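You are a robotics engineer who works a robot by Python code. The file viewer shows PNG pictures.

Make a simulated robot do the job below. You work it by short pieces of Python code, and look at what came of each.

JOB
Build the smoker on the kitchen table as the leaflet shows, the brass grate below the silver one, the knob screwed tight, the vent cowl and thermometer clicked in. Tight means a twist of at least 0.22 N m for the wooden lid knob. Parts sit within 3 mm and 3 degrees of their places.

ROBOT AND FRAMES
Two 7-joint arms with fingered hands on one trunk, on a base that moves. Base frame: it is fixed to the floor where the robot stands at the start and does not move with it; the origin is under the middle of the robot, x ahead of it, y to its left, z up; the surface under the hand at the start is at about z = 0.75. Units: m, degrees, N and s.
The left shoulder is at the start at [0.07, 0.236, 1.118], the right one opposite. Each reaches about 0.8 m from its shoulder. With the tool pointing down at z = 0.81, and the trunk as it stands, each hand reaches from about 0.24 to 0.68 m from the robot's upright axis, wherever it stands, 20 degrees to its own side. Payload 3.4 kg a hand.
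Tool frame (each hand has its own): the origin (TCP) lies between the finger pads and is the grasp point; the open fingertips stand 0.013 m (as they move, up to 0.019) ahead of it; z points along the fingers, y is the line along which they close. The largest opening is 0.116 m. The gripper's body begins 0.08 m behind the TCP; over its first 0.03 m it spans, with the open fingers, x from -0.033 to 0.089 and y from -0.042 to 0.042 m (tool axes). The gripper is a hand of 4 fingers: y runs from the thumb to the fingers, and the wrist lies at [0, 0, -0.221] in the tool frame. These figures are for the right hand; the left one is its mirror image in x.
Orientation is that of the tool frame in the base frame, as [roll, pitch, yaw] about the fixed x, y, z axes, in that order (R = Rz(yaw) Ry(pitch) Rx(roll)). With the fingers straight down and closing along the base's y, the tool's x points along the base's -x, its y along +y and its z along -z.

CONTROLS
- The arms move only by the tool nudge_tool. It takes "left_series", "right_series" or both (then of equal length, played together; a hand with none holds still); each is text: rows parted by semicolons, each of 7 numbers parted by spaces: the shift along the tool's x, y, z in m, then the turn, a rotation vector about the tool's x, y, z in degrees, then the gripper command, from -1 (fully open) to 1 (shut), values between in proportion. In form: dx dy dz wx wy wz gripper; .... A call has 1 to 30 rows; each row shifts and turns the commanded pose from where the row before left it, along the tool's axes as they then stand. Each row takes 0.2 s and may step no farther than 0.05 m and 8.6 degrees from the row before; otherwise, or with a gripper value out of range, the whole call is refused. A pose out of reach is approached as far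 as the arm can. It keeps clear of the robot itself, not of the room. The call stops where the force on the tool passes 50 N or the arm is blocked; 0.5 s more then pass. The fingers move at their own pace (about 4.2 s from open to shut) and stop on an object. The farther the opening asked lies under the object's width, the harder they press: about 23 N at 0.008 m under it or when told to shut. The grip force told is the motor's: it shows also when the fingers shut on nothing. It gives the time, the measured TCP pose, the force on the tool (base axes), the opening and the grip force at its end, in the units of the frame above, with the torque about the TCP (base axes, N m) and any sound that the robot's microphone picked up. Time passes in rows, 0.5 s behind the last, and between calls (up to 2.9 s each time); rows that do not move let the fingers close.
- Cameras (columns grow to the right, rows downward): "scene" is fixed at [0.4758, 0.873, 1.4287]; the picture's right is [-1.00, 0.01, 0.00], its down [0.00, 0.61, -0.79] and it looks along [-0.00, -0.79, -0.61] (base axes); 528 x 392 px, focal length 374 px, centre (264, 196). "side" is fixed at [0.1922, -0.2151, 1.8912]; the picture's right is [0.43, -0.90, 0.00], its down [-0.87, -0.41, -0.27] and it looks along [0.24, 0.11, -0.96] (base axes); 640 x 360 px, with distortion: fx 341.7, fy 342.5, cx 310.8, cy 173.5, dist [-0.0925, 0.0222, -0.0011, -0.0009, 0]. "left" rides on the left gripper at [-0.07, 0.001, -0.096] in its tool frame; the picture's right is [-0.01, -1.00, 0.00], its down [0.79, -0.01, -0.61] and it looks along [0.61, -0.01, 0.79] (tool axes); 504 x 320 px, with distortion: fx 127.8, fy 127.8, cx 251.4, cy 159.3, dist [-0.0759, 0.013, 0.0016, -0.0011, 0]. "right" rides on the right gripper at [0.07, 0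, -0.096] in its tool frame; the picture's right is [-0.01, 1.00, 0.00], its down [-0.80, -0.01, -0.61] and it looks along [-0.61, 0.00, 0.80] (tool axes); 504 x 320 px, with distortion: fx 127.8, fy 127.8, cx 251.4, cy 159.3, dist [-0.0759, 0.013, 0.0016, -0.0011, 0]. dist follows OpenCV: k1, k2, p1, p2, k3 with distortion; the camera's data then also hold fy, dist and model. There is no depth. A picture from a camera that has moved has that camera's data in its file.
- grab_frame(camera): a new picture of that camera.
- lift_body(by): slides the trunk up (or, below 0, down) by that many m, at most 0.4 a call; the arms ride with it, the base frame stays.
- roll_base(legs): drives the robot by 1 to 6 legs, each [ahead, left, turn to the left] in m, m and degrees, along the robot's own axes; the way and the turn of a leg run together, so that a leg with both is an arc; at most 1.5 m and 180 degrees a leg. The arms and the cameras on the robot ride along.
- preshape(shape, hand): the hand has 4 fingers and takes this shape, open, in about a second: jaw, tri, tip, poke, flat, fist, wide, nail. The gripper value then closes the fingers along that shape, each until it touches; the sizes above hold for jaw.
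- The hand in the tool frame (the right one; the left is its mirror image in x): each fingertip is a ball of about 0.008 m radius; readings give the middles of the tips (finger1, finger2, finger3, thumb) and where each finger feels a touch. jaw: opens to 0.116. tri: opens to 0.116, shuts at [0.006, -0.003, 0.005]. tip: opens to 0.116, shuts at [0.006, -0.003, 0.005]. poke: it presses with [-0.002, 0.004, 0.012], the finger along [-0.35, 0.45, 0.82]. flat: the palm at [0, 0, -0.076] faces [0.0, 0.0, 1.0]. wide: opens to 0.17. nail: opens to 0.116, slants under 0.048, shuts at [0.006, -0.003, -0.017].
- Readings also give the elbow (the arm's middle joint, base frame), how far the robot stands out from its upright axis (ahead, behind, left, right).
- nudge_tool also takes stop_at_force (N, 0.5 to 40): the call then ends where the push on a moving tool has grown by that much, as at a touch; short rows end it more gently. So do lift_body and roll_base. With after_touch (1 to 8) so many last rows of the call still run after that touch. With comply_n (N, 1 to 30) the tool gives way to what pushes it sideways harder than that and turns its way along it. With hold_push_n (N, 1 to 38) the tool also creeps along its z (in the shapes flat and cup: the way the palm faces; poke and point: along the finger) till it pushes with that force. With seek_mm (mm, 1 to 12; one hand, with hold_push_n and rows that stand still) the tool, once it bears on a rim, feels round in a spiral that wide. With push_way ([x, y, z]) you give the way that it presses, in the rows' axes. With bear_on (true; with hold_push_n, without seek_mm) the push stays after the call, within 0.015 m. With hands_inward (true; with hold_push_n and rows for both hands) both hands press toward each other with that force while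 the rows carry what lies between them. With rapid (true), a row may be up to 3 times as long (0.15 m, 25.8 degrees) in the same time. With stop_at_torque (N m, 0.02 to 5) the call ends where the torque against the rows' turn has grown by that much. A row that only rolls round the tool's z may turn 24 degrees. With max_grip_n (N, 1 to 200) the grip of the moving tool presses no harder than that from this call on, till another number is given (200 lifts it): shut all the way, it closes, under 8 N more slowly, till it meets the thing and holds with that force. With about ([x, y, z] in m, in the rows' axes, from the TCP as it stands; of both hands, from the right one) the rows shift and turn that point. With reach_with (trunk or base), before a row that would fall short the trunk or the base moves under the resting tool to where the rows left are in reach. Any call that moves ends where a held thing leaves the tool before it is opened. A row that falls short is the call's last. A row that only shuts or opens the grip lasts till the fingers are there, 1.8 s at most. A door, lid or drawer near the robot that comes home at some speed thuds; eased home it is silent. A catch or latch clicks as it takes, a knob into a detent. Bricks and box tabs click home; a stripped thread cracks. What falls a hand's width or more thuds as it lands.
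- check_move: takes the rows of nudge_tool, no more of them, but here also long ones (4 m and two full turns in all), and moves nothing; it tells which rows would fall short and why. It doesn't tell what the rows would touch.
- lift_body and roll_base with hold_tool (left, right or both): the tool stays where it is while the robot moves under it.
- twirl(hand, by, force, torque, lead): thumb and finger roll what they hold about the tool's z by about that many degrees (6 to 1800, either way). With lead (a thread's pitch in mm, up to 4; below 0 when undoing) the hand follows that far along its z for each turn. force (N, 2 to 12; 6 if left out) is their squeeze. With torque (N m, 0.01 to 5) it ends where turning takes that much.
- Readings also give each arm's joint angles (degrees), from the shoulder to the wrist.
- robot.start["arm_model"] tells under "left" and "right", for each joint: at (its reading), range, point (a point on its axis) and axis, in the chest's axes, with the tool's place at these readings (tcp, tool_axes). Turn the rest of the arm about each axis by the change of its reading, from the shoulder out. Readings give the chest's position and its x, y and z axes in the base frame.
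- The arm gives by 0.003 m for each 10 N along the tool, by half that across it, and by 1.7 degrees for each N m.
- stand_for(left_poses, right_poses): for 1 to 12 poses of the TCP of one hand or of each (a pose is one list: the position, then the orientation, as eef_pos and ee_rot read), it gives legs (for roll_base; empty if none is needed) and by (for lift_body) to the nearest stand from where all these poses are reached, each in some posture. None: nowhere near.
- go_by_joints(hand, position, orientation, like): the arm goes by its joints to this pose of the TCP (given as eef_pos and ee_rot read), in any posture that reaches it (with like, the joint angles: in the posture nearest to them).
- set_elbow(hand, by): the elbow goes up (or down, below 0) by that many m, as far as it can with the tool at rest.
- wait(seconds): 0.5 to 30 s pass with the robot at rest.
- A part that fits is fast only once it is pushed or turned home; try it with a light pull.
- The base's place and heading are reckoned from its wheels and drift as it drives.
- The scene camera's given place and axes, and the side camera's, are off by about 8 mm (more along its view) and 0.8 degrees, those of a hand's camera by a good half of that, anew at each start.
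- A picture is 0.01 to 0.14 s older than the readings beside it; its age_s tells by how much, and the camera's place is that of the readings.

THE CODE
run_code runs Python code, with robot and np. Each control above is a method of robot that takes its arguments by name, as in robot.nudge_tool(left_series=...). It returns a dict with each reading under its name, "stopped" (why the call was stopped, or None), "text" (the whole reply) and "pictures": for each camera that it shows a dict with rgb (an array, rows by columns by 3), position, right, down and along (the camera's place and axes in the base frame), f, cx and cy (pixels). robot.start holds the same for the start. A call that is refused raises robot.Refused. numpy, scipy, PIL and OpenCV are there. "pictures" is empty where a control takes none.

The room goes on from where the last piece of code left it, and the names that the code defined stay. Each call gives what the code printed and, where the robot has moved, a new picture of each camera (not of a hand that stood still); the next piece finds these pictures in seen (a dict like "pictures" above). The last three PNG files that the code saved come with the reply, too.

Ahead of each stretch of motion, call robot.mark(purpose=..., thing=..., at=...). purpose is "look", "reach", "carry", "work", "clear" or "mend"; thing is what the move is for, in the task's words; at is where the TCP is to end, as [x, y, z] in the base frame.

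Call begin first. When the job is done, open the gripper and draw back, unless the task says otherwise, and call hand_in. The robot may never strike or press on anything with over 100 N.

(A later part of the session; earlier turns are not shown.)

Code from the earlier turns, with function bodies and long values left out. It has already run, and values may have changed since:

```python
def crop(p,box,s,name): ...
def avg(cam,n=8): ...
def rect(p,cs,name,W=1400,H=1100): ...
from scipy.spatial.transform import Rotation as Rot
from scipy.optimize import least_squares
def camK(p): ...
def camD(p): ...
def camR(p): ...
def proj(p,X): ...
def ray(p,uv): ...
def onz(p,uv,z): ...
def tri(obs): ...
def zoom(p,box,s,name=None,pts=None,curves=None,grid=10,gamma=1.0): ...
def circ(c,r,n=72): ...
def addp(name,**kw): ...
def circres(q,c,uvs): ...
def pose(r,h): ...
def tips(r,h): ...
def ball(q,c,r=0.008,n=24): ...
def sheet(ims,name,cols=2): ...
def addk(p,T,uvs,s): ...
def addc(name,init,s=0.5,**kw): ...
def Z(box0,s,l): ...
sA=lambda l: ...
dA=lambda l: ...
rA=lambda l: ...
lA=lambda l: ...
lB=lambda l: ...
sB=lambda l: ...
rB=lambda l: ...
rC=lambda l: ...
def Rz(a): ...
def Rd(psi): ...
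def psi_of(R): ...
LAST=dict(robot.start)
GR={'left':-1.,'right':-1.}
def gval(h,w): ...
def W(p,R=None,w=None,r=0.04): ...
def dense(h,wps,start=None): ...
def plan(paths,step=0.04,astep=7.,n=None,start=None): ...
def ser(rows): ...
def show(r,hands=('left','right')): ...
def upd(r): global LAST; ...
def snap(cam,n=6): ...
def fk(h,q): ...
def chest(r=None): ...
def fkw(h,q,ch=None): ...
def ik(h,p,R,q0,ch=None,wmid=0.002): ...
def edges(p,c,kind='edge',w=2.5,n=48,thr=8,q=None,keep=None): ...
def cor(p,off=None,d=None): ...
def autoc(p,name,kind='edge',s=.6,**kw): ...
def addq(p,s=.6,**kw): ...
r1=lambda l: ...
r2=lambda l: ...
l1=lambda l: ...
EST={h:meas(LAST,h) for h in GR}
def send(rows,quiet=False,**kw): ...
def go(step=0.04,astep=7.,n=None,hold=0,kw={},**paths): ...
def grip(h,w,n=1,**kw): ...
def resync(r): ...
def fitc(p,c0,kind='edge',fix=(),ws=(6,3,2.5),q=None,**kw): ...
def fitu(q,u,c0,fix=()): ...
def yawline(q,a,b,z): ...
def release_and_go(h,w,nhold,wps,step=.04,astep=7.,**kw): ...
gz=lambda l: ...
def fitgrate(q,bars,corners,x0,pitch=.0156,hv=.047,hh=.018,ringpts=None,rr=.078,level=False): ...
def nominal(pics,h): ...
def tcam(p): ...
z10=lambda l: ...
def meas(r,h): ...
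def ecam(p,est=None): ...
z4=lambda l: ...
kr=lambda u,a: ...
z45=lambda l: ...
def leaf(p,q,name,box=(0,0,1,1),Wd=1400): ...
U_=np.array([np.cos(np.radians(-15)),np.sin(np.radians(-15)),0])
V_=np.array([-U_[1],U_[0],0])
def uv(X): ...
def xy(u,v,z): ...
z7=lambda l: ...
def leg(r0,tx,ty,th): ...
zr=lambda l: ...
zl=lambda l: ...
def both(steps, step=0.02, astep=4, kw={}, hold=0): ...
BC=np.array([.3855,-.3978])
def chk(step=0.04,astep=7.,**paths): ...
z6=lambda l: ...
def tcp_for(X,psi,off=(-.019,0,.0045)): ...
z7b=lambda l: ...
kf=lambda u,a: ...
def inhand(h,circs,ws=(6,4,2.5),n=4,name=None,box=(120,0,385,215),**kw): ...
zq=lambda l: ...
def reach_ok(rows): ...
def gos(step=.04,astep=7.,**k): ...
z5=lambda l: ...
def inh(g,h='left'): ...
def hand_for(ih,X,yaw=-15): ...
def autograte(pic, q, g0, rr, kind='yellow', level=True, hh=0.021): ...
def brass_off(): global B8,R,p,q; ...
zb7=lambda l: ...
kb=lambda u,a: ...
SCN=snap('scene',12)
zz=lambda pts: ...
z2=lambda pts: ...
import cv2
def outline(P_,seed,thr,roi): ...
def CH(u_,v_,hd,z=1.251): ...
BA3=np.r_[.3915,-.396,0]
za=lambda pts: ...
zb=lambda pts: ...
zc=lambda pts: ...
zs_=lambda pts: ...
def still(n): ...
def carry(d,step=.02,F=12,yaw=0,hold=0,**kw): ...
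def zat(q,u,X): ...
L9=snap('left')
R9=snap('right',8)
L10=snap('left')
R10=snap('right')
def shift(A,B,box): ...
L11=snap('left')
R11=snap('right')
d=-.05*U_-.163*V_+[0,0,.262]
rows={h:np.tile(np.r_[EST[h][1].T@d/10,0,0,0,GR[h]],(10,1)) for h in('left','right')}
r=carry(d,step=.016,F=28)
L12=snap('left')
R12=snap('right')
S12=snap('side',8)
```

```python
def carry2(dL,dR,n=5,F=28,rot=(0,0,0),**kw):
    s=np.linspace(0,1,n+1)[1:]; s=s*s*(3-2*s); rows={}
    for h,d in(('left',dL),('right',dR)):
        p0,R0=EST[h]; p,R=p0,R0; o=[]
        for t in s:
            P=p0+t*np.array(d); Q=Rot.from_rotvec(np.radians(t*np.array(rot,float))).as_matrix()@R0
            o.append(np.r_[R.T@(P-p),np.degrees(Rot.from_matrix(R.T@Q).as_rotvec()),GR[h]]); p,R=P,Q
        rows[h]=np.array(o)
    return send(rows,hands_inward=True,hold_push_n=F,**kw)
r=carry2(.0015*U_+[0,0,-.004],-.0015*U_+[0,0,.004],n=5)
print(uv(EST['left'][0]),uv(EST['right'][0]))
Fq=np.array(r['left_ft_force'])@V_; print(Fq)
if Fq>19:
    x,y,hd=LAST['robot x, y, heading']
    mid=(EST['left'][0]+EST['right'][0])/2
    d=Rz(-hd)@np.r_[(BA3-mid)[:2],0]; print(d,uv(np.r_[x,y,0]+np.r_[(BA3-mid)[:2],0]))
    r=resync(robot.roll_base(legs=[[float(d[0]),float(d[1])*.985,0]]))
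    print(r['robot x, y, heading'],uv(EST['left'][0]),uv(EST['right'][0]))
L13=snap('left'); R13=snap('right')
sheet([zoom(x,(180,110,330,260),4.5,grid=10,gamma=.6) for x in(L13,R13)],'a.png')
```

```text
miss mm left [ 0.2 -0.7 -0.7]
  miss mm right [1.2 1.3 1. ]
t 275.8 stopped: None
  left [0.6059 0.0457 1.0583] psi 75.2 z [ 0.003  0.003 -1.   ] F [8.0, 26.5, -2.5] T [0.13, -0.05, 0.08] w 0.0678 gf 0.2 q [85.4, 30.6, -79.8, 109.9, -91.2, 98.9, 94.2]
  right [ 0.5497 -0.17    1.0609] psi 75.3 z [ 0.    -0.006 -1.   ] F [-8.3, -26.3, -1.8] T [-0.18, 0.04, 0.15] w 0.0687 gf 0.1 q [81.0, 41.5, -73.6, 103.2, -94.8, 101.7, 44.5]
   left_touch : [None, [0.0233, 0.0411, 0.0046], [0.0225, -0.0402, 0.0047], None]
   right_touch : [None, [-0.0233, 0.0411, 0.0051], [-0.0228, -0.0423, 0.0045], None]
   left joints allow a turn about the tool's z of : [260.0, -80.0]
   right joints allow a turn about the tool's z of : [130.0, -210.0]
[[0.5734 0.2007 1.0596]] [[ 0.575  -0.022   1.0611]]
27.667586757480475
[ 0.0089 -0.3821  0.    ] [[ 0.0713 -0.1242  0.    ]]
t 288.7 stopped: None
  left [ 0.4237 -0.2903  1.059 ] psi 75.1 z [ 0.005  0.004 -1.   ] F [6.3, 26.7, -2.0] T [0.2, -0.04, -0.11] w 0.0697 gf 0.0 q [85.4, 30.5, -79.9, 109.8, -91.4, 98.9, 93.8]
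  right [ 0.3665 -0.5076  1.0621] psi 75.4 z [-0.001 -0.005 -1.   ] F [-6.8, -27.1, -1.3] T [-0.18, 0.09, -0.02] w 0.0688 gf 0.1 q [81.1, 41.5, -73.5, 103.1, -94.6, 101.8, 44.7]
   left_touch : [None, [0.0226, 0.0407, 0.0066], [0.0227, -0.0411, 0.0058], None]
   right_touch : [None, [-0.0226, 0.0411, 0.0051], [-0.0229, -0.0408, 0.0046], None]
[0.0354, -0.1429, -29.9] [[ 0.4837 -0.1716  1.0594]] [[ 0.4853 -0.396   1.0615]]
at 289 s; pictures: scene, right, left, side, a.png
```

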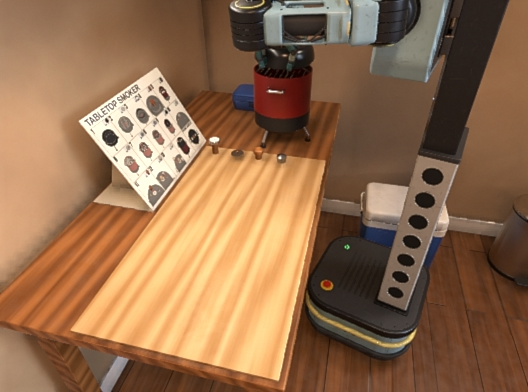

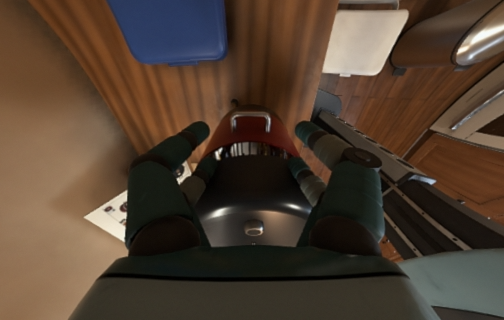

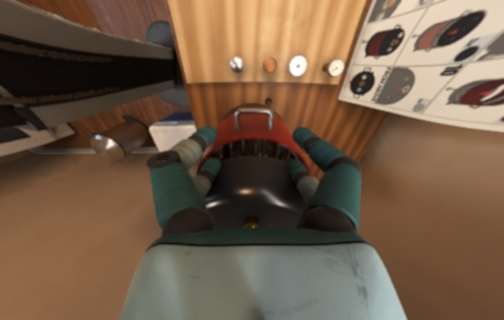

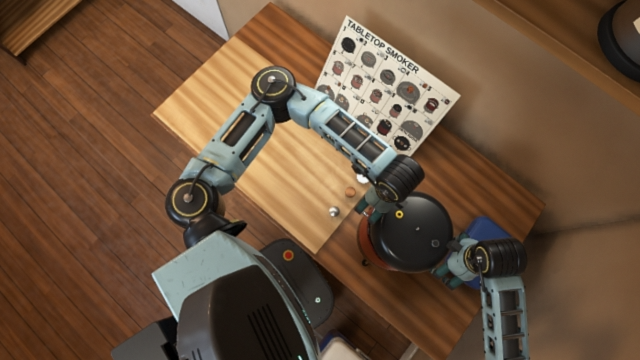

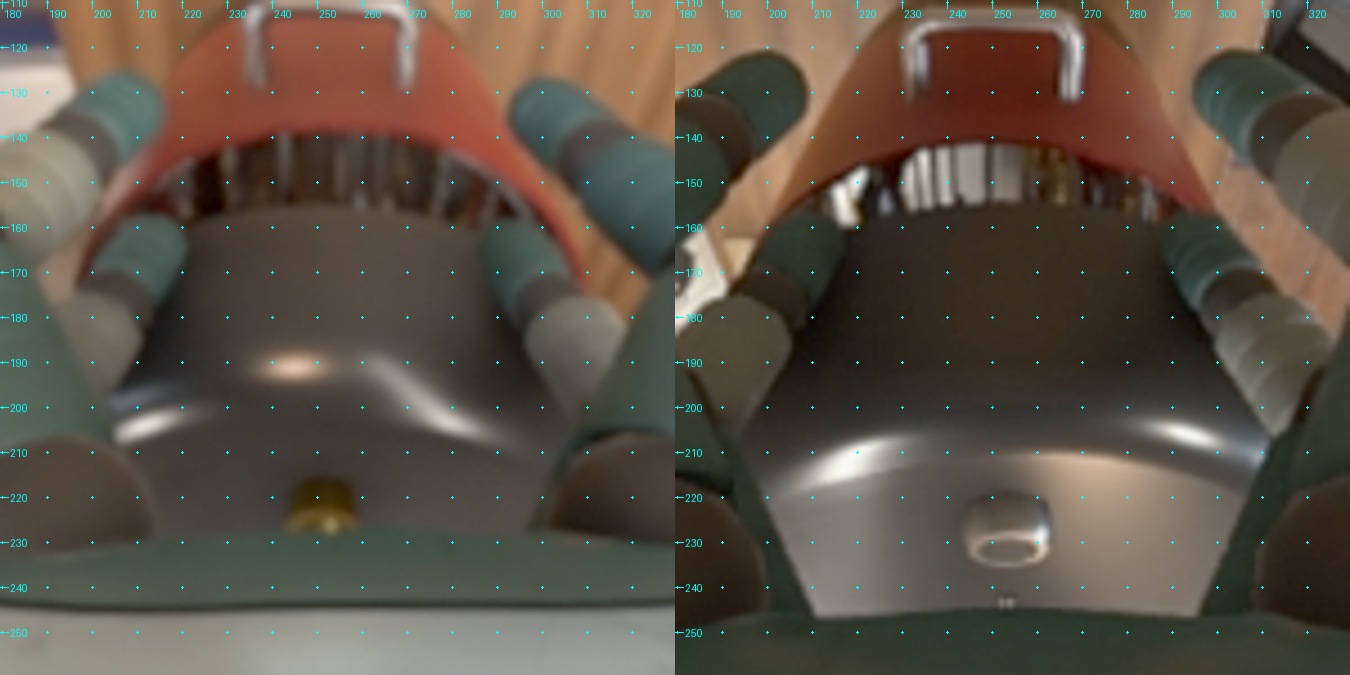

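```python
L13=snap('left',10); R13=snap('right',10); q13=ecam(L13); qr13=ecam(R13)
mid=(EST['left'][0]+EST['right'][0])/2
LP=mid+[0,0,-.0145]
kw=dict(grid=0,gamma=.6,curves=[circ([*BA3[:2],1.009],.0965,120),circ(LP,.098,120)])
zoom(q13,(190,100,320,240),8,'a.png',**kw); zoom(qr13,(190,105,320,245),8,'b.png',**kw)
S13=snap('side',8); zoom(cor(S13),(345,175,475,290),9,'c.png',grid=0,gamma=.7)
```

```text
at 289 s; pictures: a.png, b.png, c.png
```

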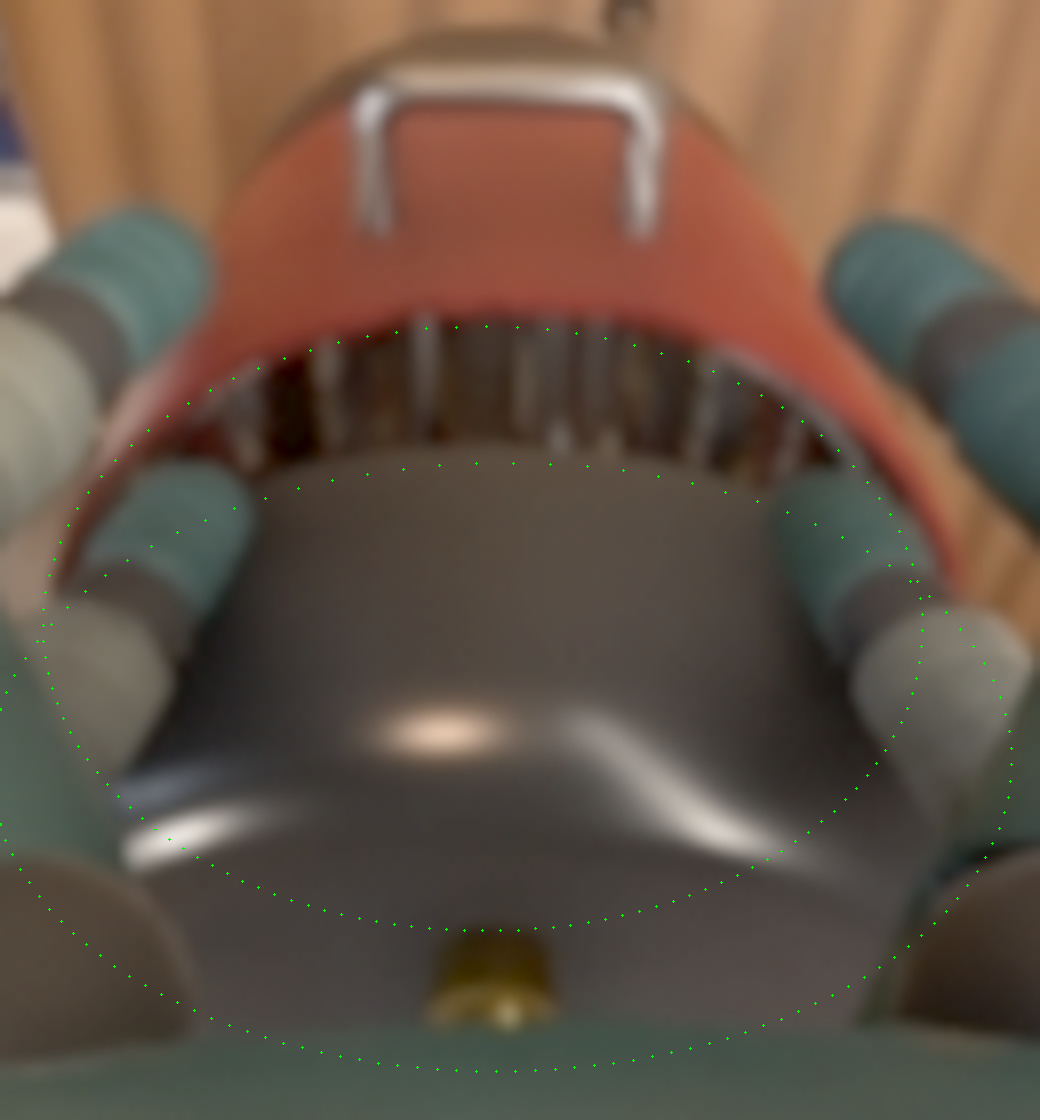

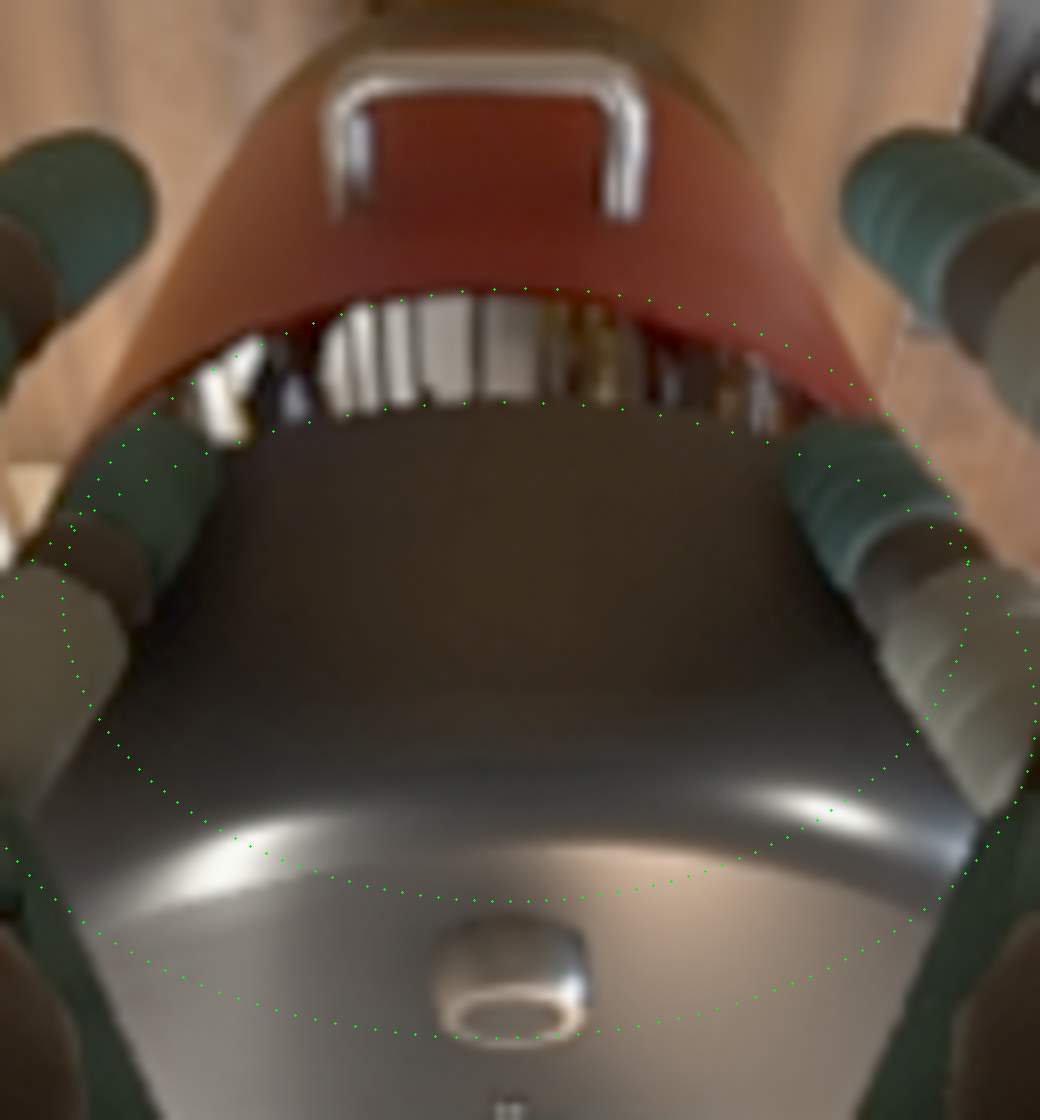

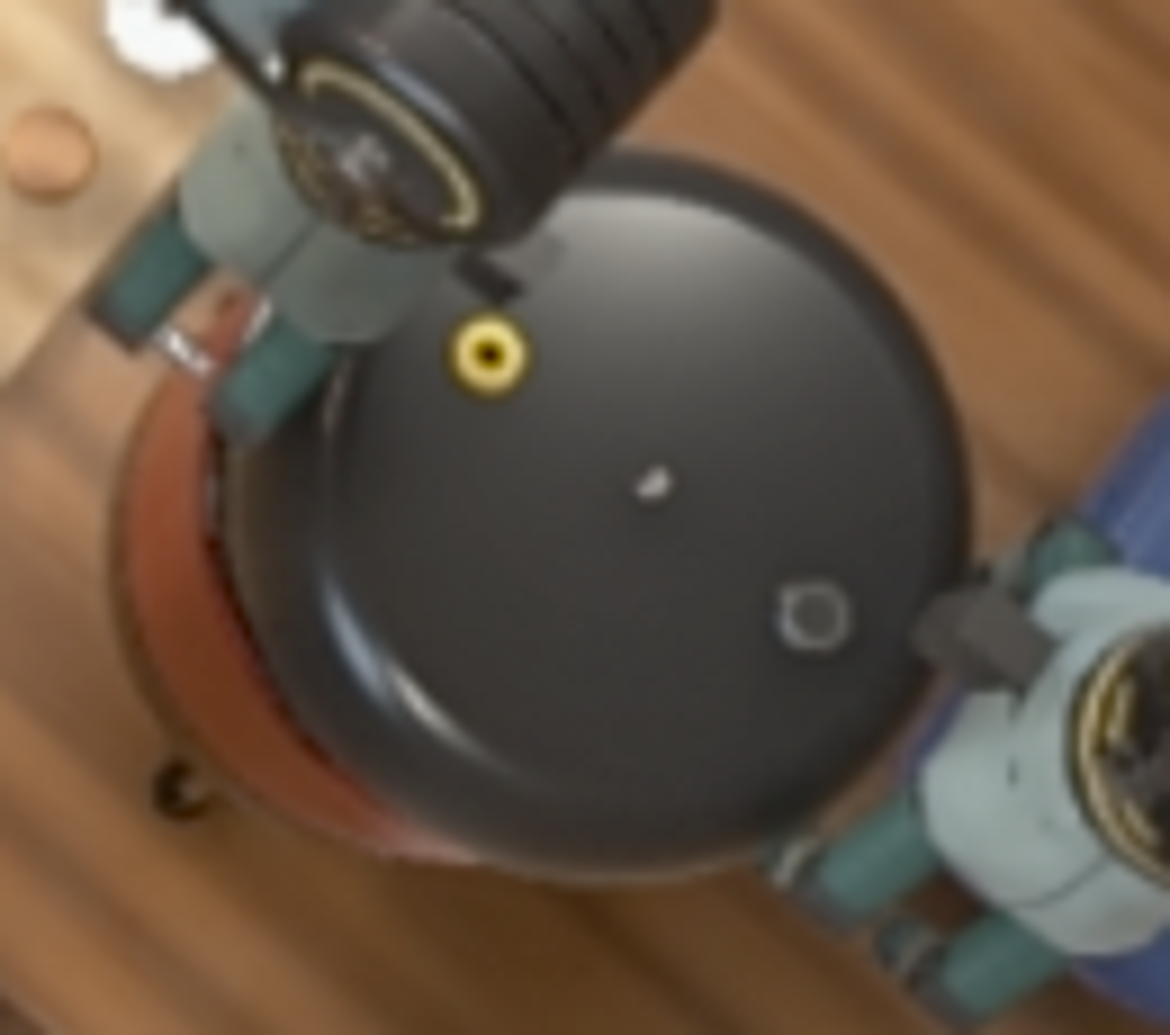

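```python
zl=lambda pts:Z((190,100),8,pts); zr=lambda pts:Z((190,105),8,pts)
def ringres(q,C,u):
    C=proj(q,C); u=np.array(u); n=len(C); i=np.linalg.norm(u[:,None]-C,axis=2).argmin(1); t=C[(i+1)%n]-C[i-1]; t/=np.linalg.norm(t,axis=1)[:,None]; e=u-C[i]; return e[:,0]*t[:,1]-e[:,1]*t[:,0]
def fitlid(rings,pts,x0,prior=None):
    # x: centre of the bottom edge (u,v,z), tilt about u, about v, yaw
    def f(x):
        Rl=Rz(-15)@Rot.from_euler('xyz',x[3:6],degrees=True).as_matrix(); c=xy(*x[:3]); res=[]
        for q,(rr,zz_),u in rings: res+=list(ringres(q,c+circ([0,0,zz_],rr,1440)@Rl.T,u))
        for q,X,u in pts: res+=list(2*(proj(q,c+Rl@np.array(X))[0]-np.ravel(u)))
        return np.array(res)
    s=least_squares(f,x0,x_scale=[.001]*3+[1]*3,diff_step=None); print('lid',s.x.round(4),'rms',np.sqrt(np.mean(s.fun**2)).round(2)); return s.x
x=fitlid([(q13,(.098,0),zl([(300,474),(400,452),(500,444),(600,449),(700,470)])),(qr13,(.098,0),zr([(235,443),(340,417),(440,404),(510,401),(610,406),(760,436)])),(qr13,(.075,.05),zr([(200,893),(350,860),(550,846),(700,855),(850,888)]))],
 [(q13,(0,.0525,.057),zl([(493,1020)])),(qr13,(0,-.0525,.058),zr([(513,1017)]))],np.r_[uv(LP)[0],0,0,0])
bl=zl([(230,380),(330,338),(430,315),(510,311),(600,318),(720,348),(840,425)]); br=zr([(200,372),(260,337),(360,304),(450,295),(510,294),(610,309),(755,358)])
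s=least_squares(lambda c:np.r_[ringres(q13,circ(xy(c[0],c[1],1.009),c[2],1440),bl),ringres(qr13,circ(xy(c[0],c[1],1.009),c[2],1440),br)],[.48,-.28,.0965],x_scale=.001); print('barrel',s.x,np.std(s.fun))
hl=uv(onz(q13,zl([(376,200),(642,200),(509,85)]),.98)); hr=uv(onz(qr13,zr([(352,180),(624,180),(488,75)]),.98)); print(hl,hr)
print('handles mid',(hl[:2,0].mean()+hr[:2,0].mean())/2,(hl[2,1]+hr[2,1])/2,'yaw',-np.degrees((hl[:2,0].mean()-hr[:2,0].mean())/(hl[0,1]-hr[0,1])))
qs=cor(S13); g,v,s_=onz(qs,Z((345,175),9,[(490,354),(814,617),(653,483)]),1.103); print('side',uv((g+v)/2),np.linalg.norm(g-v),np.degrees(np.arctan2(*(g-v)[[1,0]]))-90,uv(np.r_[BC[:2],0]))
```

```text
lid [ 0.4837 -0.2822  1.0442  0.32   -0.8252  0.7881] rms 0.35
barrel [ 0.4854 -0.2792  0.0971] 0.4487424783930253
[[ 0.4601 -0.1743  0.98  ]
 [ 0.5091 -0.1737  0.98  ]
 [ 0.4842 -0.1531  0.98  ]] [[ 0.5112 -0.3837  0.98  ]
 [ 0.4623 -0.3838  0.98  ]
 [ 0.4868 -0.4026  0.98  ]]
handles mid 0.48566818263162037 -0.27788152085302775 yaw 0.6007711119533305
side [[ 0.4715 -0.2895  1.103 ]] 0.1035200312455132 -15.17319708518906 [[ 0.4753 -0.2845  0.    ]]
at 289 s; pictures: none, as the robot has not moved
```

```python
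d=.0018*U_+.0034*V_+[0,0,-.0225]
r=carry2(d,d,n=8,rot=.7*V_)
print(uv(EST['left'][0]),uv(EST['right'][0]))
L14=snap('left',10); R14=snap('right',10); q14=ecam(L14); qr14=ecam(R14)
BA3=xy(.4855,-.2788,0)
kw=dict(grid=0,gamma=.6,curves=[circ([*BA3[:2],1.009],.097,120)[::2],circ([*BA3[:2],1.0217],.098,120)[::2]])
zoom(q14,(190,100,320,240),8,'a.png',**kw); zoom(qr14,(190,105,320,245),8,'b.png',**kw)
```

```text
miss mm left [-0.4 -0.4 -0.1]
  miss mm right [-0.7 -0.3 -0.4]
t 291.1 stopped: None
  left [ 0.4255 -0.2891  1.037 ] psi 75.0 z [-0.002  0.004 -1.   ] F [7.1, 27.4, -2.5] T [0.2, -0.11, -0.07] w 0.0688 gf 0.0 q [83.2, 31.6, -81.5, 110.2, -93.8, 96.7, 92.9]
  right [ 0.367  -0.5055  1.0387] psi 75.4 z [-0.013 -0.007 -1.   ] F [-7.6, -26.1, -1.2] T [-0.18, 0.09, 0.09] w 0.0688 gf 0.0 q [79.1, 40.7, -75.1, 102.4, -96.6, 100.0, 44.7]
   left_touch : [None, [0.0227, 0.0418, 0.005], [0.0227, -0.0406, 0.006], None]
   right_touch : [None, [-0.0231, 0.0415, 0.005], [-0.0229, -0.0419, 0.0041], None]
   left joints allow a turn about the tool's z of : [260.0, -80.0]
   right joints allow a turn about the tool's z of : [130.0, -210.0]
[[ 0.4853 -0.1687  1.0368]] [[ 0.4864 -0.393   1.0386]]
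at 291 s; pictures: scene, right, left, side, a.png, b.png
```

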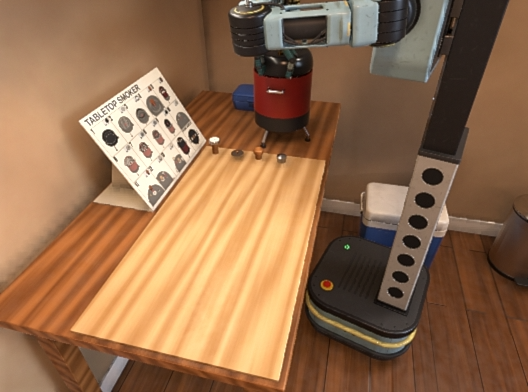

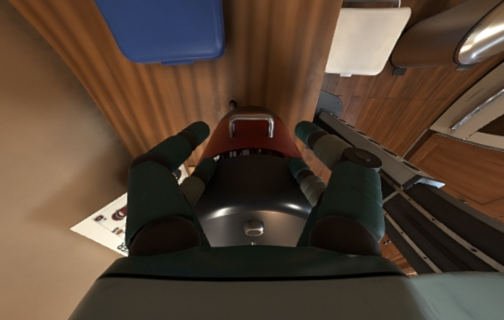

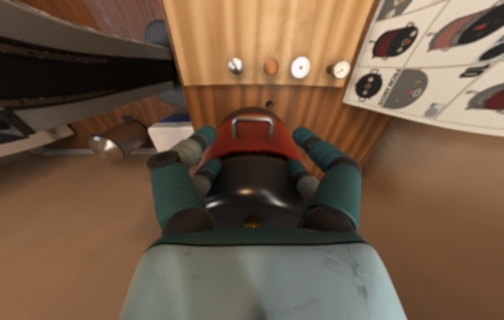

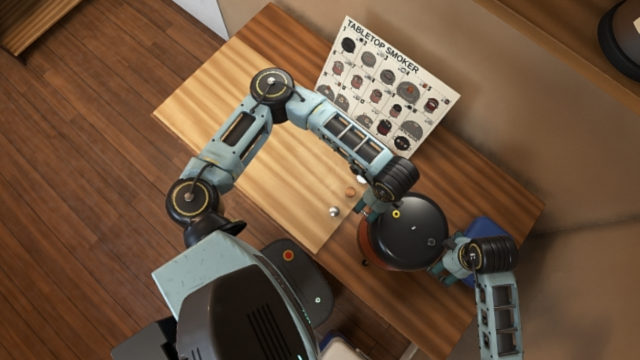

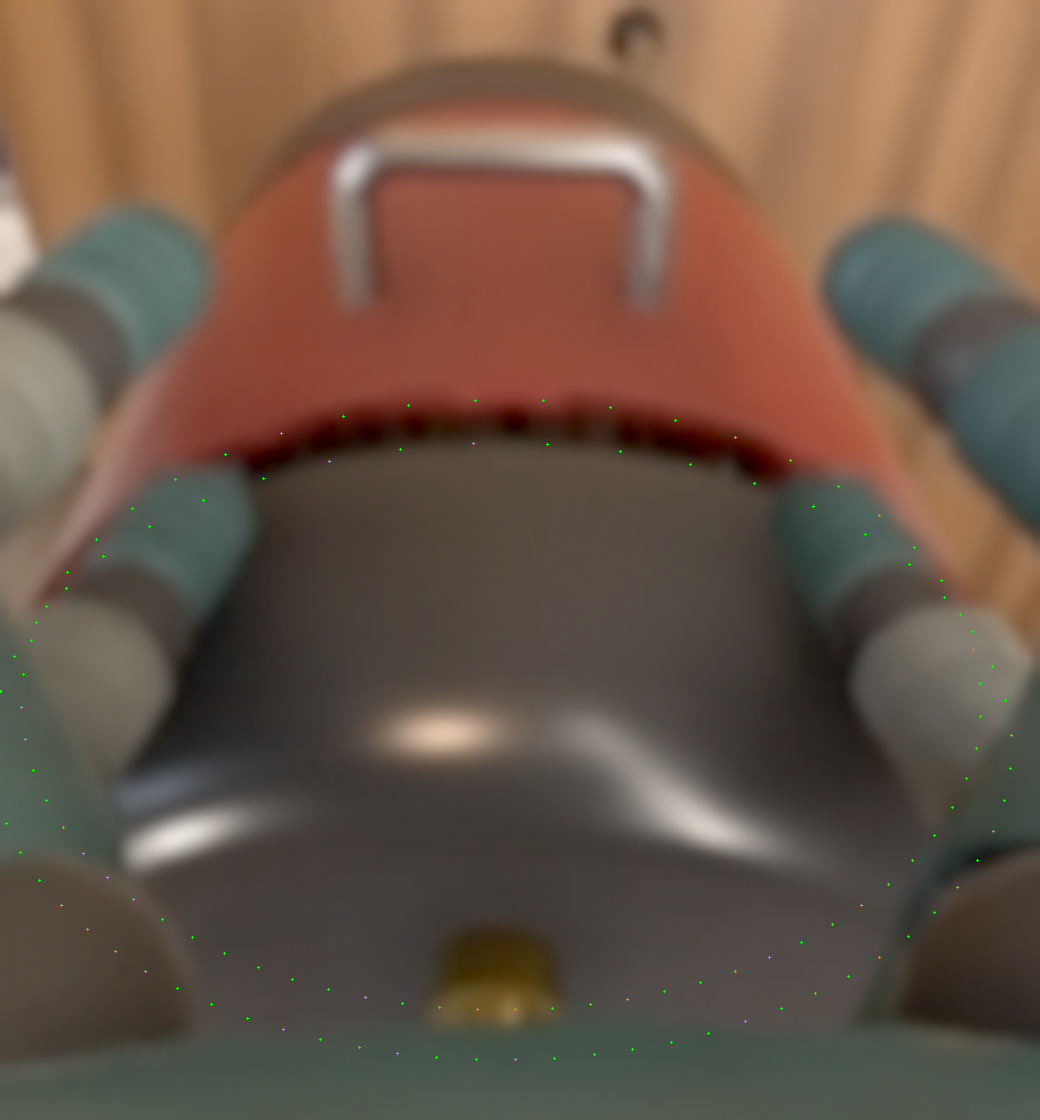

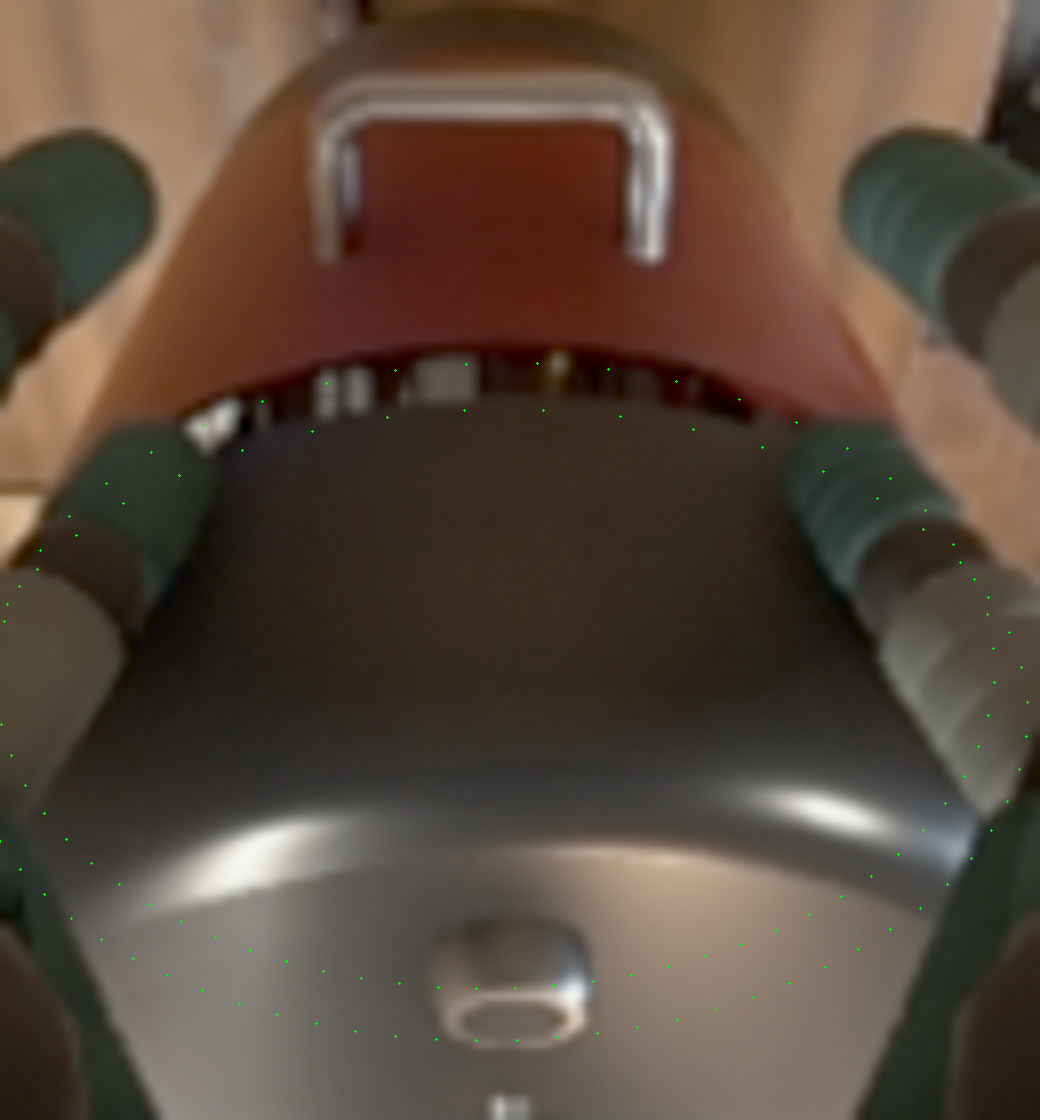

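```python
x=fitlid([(q14,(.098,0),zl([(300,471),(400,449),(500,441),(600,448),(700,469)])),(qr14,(.098,0),zr([(228,443),(340,416),(450,400),(510,397),(610,403),(745,428)])),(qr14,(.075,.05),zr([(200,893),(350,860),(550,846),(700,855),(850,888)]))],
 [(q14,(0,.0525,.057),zl([(496,1020)])),(qr14,(0,-.0525,.058),zr([(513,1020)]))],np.r_[uv(LP)[0],0,0,0])
bl=zl([(260,445),(340,416),(430,402),(510,399),(600,403),(700,423),(770,452)]); br=zr([(200,405),(260,382),(360,358),(450,346),(510,344),(610,352),(745,390)])
s=least_squares(lambda c:np.r_[ringres(q14,circ(xy(c[0],c[1],1.009),c[2],1440),bl),ringres(qr14,circ(xy(c[0],c[1],1.009),c[2],1440),br)],[.48,-.28,.0965],x_scale=.001); print('barrel',s.x,np.std(s.fun))
hl=uv(onz(q14,zl([(355,270),(649,270),(502,153)]),.98)); hr=uv(onz(qr14,zr([(335,220),(648,220),(492,98)]),.98)); print(hl,hr)
print('handles mid',(hl[:2,0].mean()+hr[:2,0].mean())/2,(hl[2,1]+hr[2,1])/2,'yaw',-np.degrees((hl[:2,0].mean()-hr[:2,0].mean())/(hl[0,1]-hr[0,1])))
```

```text
lid [ 0.4851 -0.2796  1.0214  0.2981 -0.4006  0.5144] rms 0.54
barrel [ 0.4866 -0.2802  0.0985] 0.2566113721966202
[[ 0.4596 -0.1749  0.98  ]
 [ 0.509  -0.1743  0.98  ]
 [ 0.484  -0.1545  0.98  ]] [[ 0.5116 -0.3843  0.98  ]
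 [ 0.4617 -0.3842  0.98  ]
 [ 0.4866 -0.4039  0.98  ]]
handles mid 0.48546058600438075 -0.27922009585220303 yaw 0.6509340423390615
at 291 s; pictures: none, as the robot has not moved
```

```python
d=.0006*U_+[0,0,-.007]
r=carry2(d,d,n=4,rot=.3*V_)
fz=r['left_ft_force'][2]+r['right_ft_force'][2]; print('fz',fz)
if fz<-1.5:
    d=np.array([0,0,-.0065]); r=carry2(d,d,n=5)
print(uv(EST['left'][0]),uv(EST['right'][0]))
L15=snap('left',10); R15=snap('right',10); q15=ecam(L15); qr15=ecam(R15)
kw=dict(grid=0,gamma=.6)
zoom(q15,(190,100,320,240),8,'a.png',**kw); zoom(qr15,(190,105,320,245),8,'b.png',**kw)
zoom(cor(snap('scene')),(240,35,325,150),9,'c.png',**kw)
```

```text
miss mm left [-0.7 -0.3  0.1]
  miss mm right [-0.4  0.7 -0.2]
t 292.4 stopped: None
  left [ 0.4245 -0.2886  1.03  ] psi 75.1 z [-0.014  0.009 -1.   ] F [7.4, 26.4, -3.2] T [0.21, -0.01, 0.02] w 0.0685 gf 0.0 q [82.4, 31.5, -82.0, 109.6, -94.0, 96.3, 92.5]
  right [ 0.3684 -0.5048  1.0314] psi 75.6 z [-0.019 -0.004 -1.   ] F [-7.4, -26.6, -1.8] T [-0.2, 0.07, 0.07] w 0.0699 gf 0.0 q [78.4, 40.4, -75.6, 101.8, -97.0, 99.4, 44.2]
   left_touch : [None, [0.0235, 0.0407, 0.0058], [0.0236, -0.041, 0.0045], None]
   right_touch : [None, [-0.0228, 0.0408, 0.0063], [-0.023, -0.0414, 0.0053], None]
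   left joints allow a turn about the tool's z of : [260.0, -80.0]
   right joints allow a turn about the tool's z of : [130.0, -210.0]
fz -5.0
  miss mm left [-0.6  1.1  1.8]
  miss mm right [ 0.2 -0.5  0.3]
t 293.7 stopped: None
  left [ 0.425  -0.2883  1.0249] psi 75.1 z [-0.014  0.009 -1.   ] F [7.0, 27.3, 1.7] T [0.13, -0.11, -0.02] w 0.0685 gf 0.1 q [81.9, 31.6, -82.4, 109.6, -94.6, 95.6, 92.4]
  right [ 0.3683 -0.5059  1.0251] psi 75.6 z [-0.019 -0.004 -1.   ] F [-6.9, -27.8, -1.4] T [-0.2, 0.1, 0.08] w 0.069 gf 0.1 q [77.9, 40.5, -75.9, 101.7, -97.6, 98.7, 44.0]
   left_touch : [None, [0.023, 0.0418, 0.0052], [0.0239, -0.0413, 0.0048], None]
   right_touch : [None, [-0.0227, 0.0409, 0.005], [-0.0236, -0.0413, 0.0044], None]
   left joints allow a turn about the tool's z of : [260.0, -80.0]
   right joints allow a turn about the tool's z of : [130.0, -210.0]
[[ 0.4845 -0.1683  1.0253]] [[ 0.4868 -0.3929  1.0252]]
at 294 s; pictures: scene, right, left, side, a.png, b.png, c.png
```

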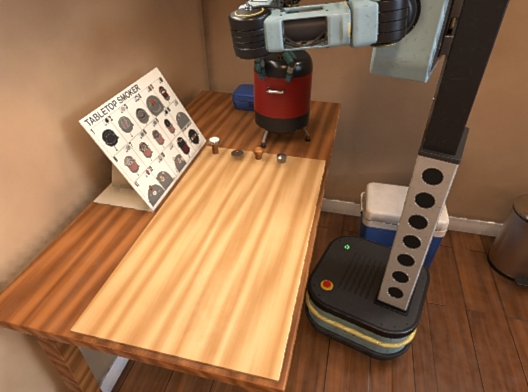

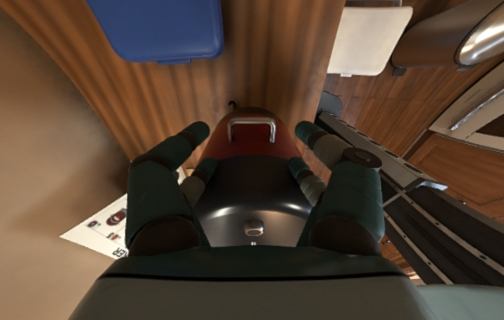

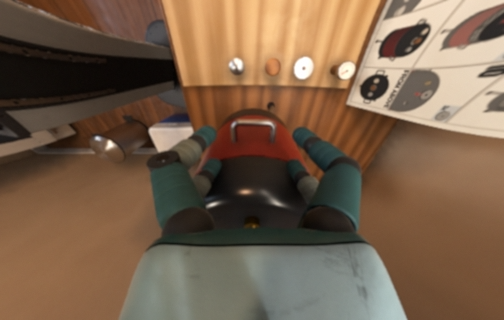

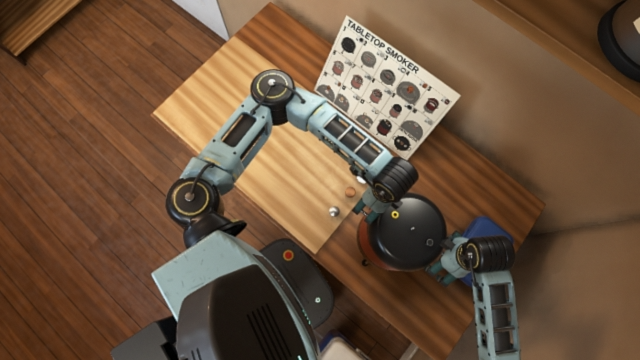

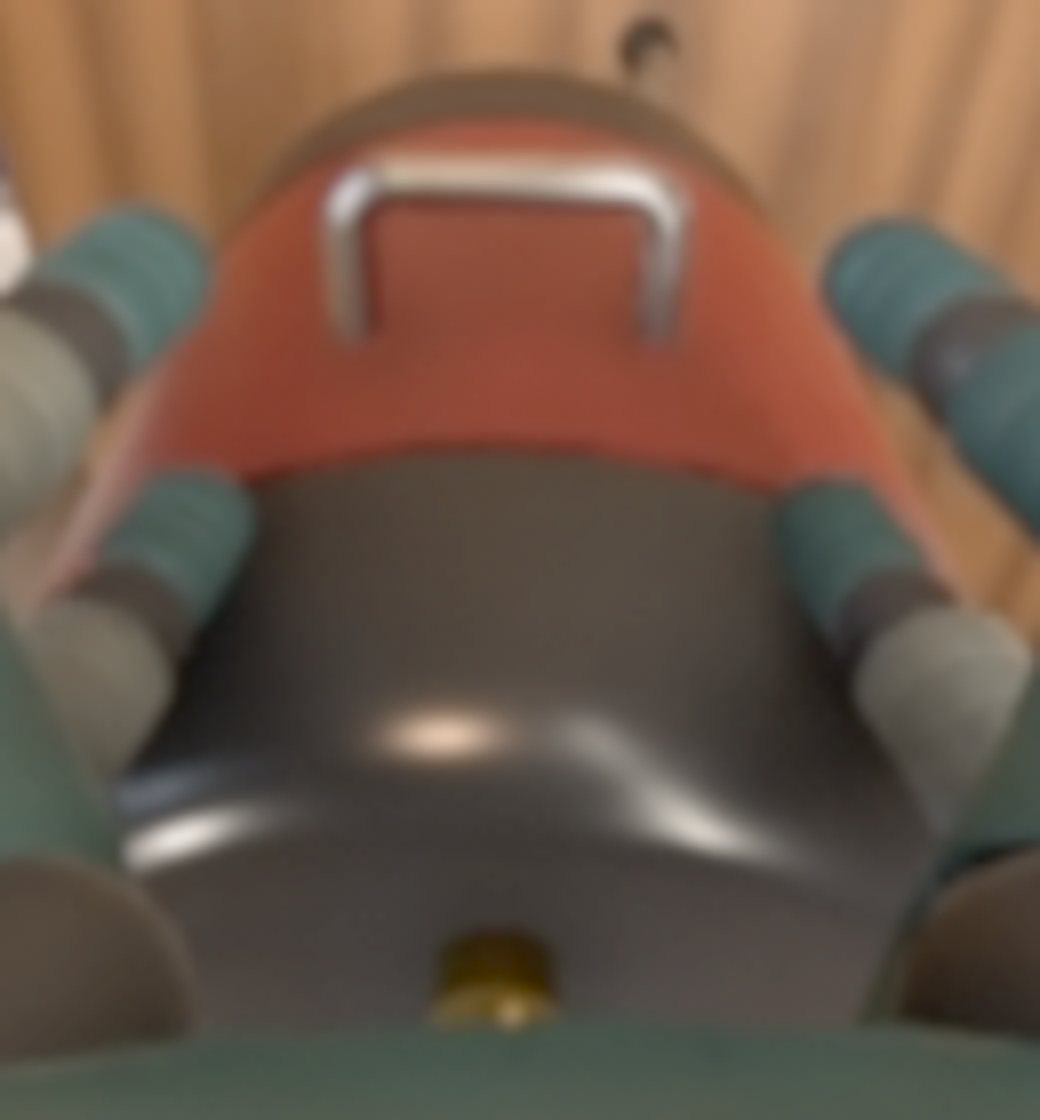

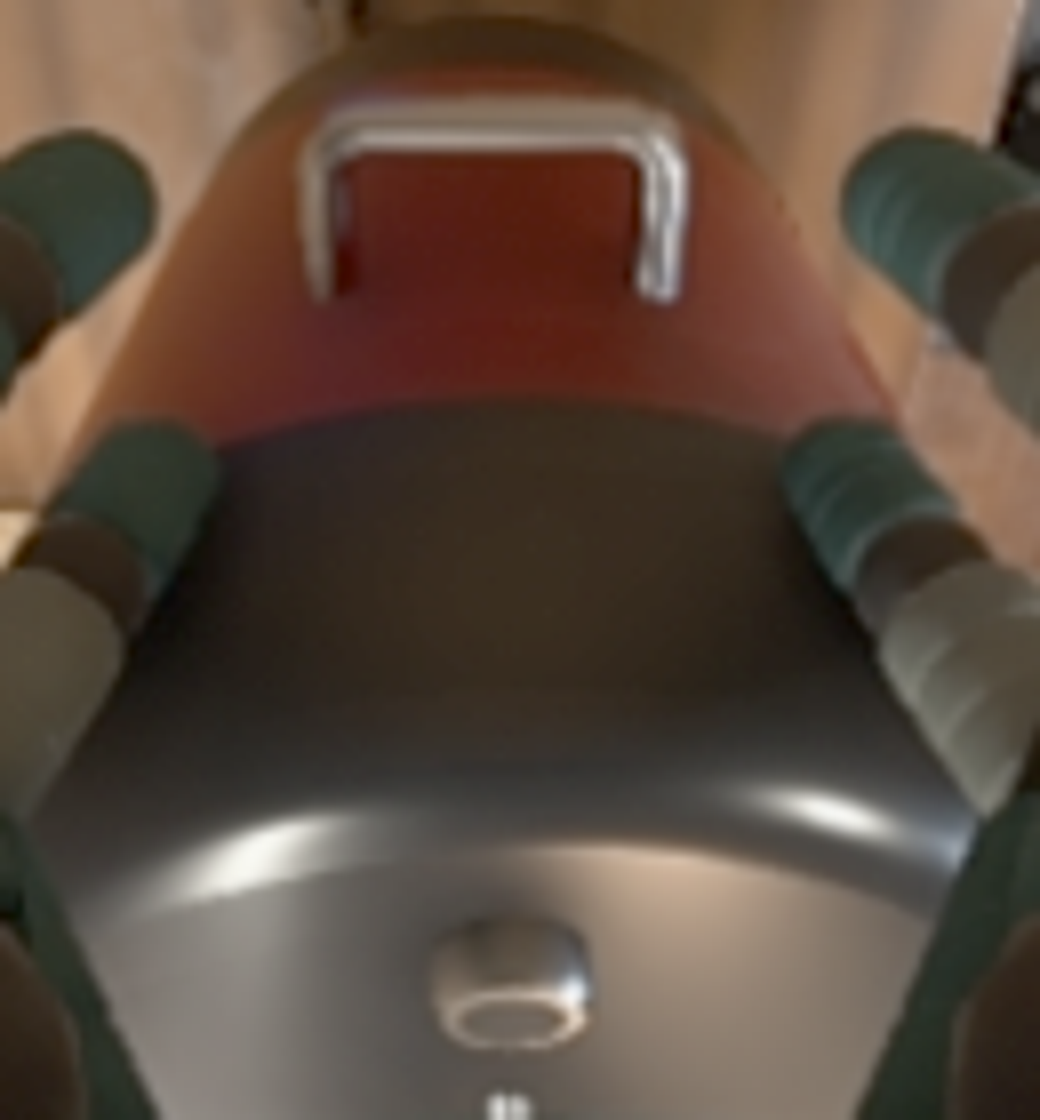

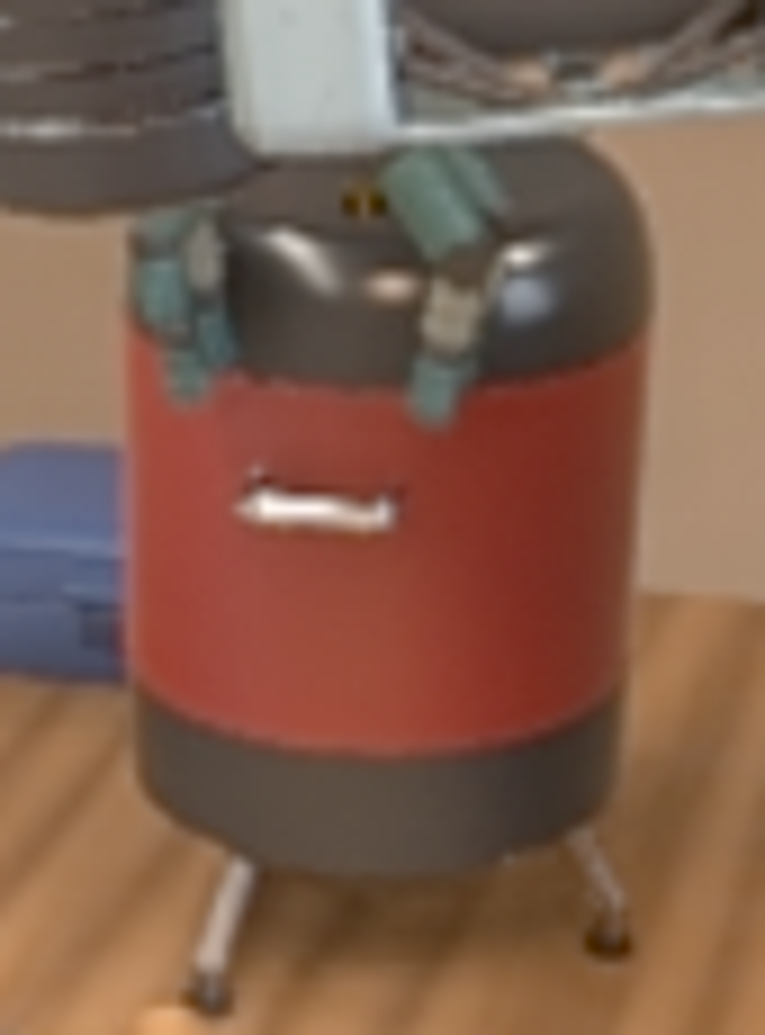

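```python
S15=snap('side',8); C15=snap('scene',8)
def wristcurves(rd,h,off,rad=.036,l0=-.04,l1=.04):
    q=np.array(rd[h+'_joint angles']); ch=(np.array(rd['chest position']),np.array(rd['chest axes']).T)
    p,R,pts=fkw(h,q,ch); w=p+R@[0,0,-.221]; fa=w-pts[3]; fa/=np.linalg.norm(fa); ax=np.cross(fa,R[:,2]); ax/=np.linalg.norm(ax); e=np.cross(ax,fa)
    t=np.radians(np.arange(0,360,8))[:,None]; w=w-off
    cs=[w+l*ax+rad*(np.cos(t)*fa+np.sin(t)*e) for l in(l0,l1)]+[w+np.linspace(-.06,.06,13)[:,None]*ax]
    cs+=[p-off+R@[0,0,z]+.033*(np.cos(t)*R[:,0]+np.sin(t)*R[:,1]) for z in(-.17,-.14)]
    return cs
off=.0102*U_+.005*V_
zoom(cor(S15),(355,130,445,220),10,'a.png',grid=0,gamma=.55,curves=wristcurves(LAST,'left',off))
zoom(cor(C15),(215,0,315,70),10,'b.png',grid=0,gamma=.55,curves=wristcurves(LAST,'left',off))
zoom(cor(SCN),(145,75,245,200),8,'c.png',grid=0,gamma=.55,curves=wristcurves(SCN['rd'],'left',np.array([.003,.0005,0])))
```

```text
at 294 s; pictures: a.png, b.png, c.png
```

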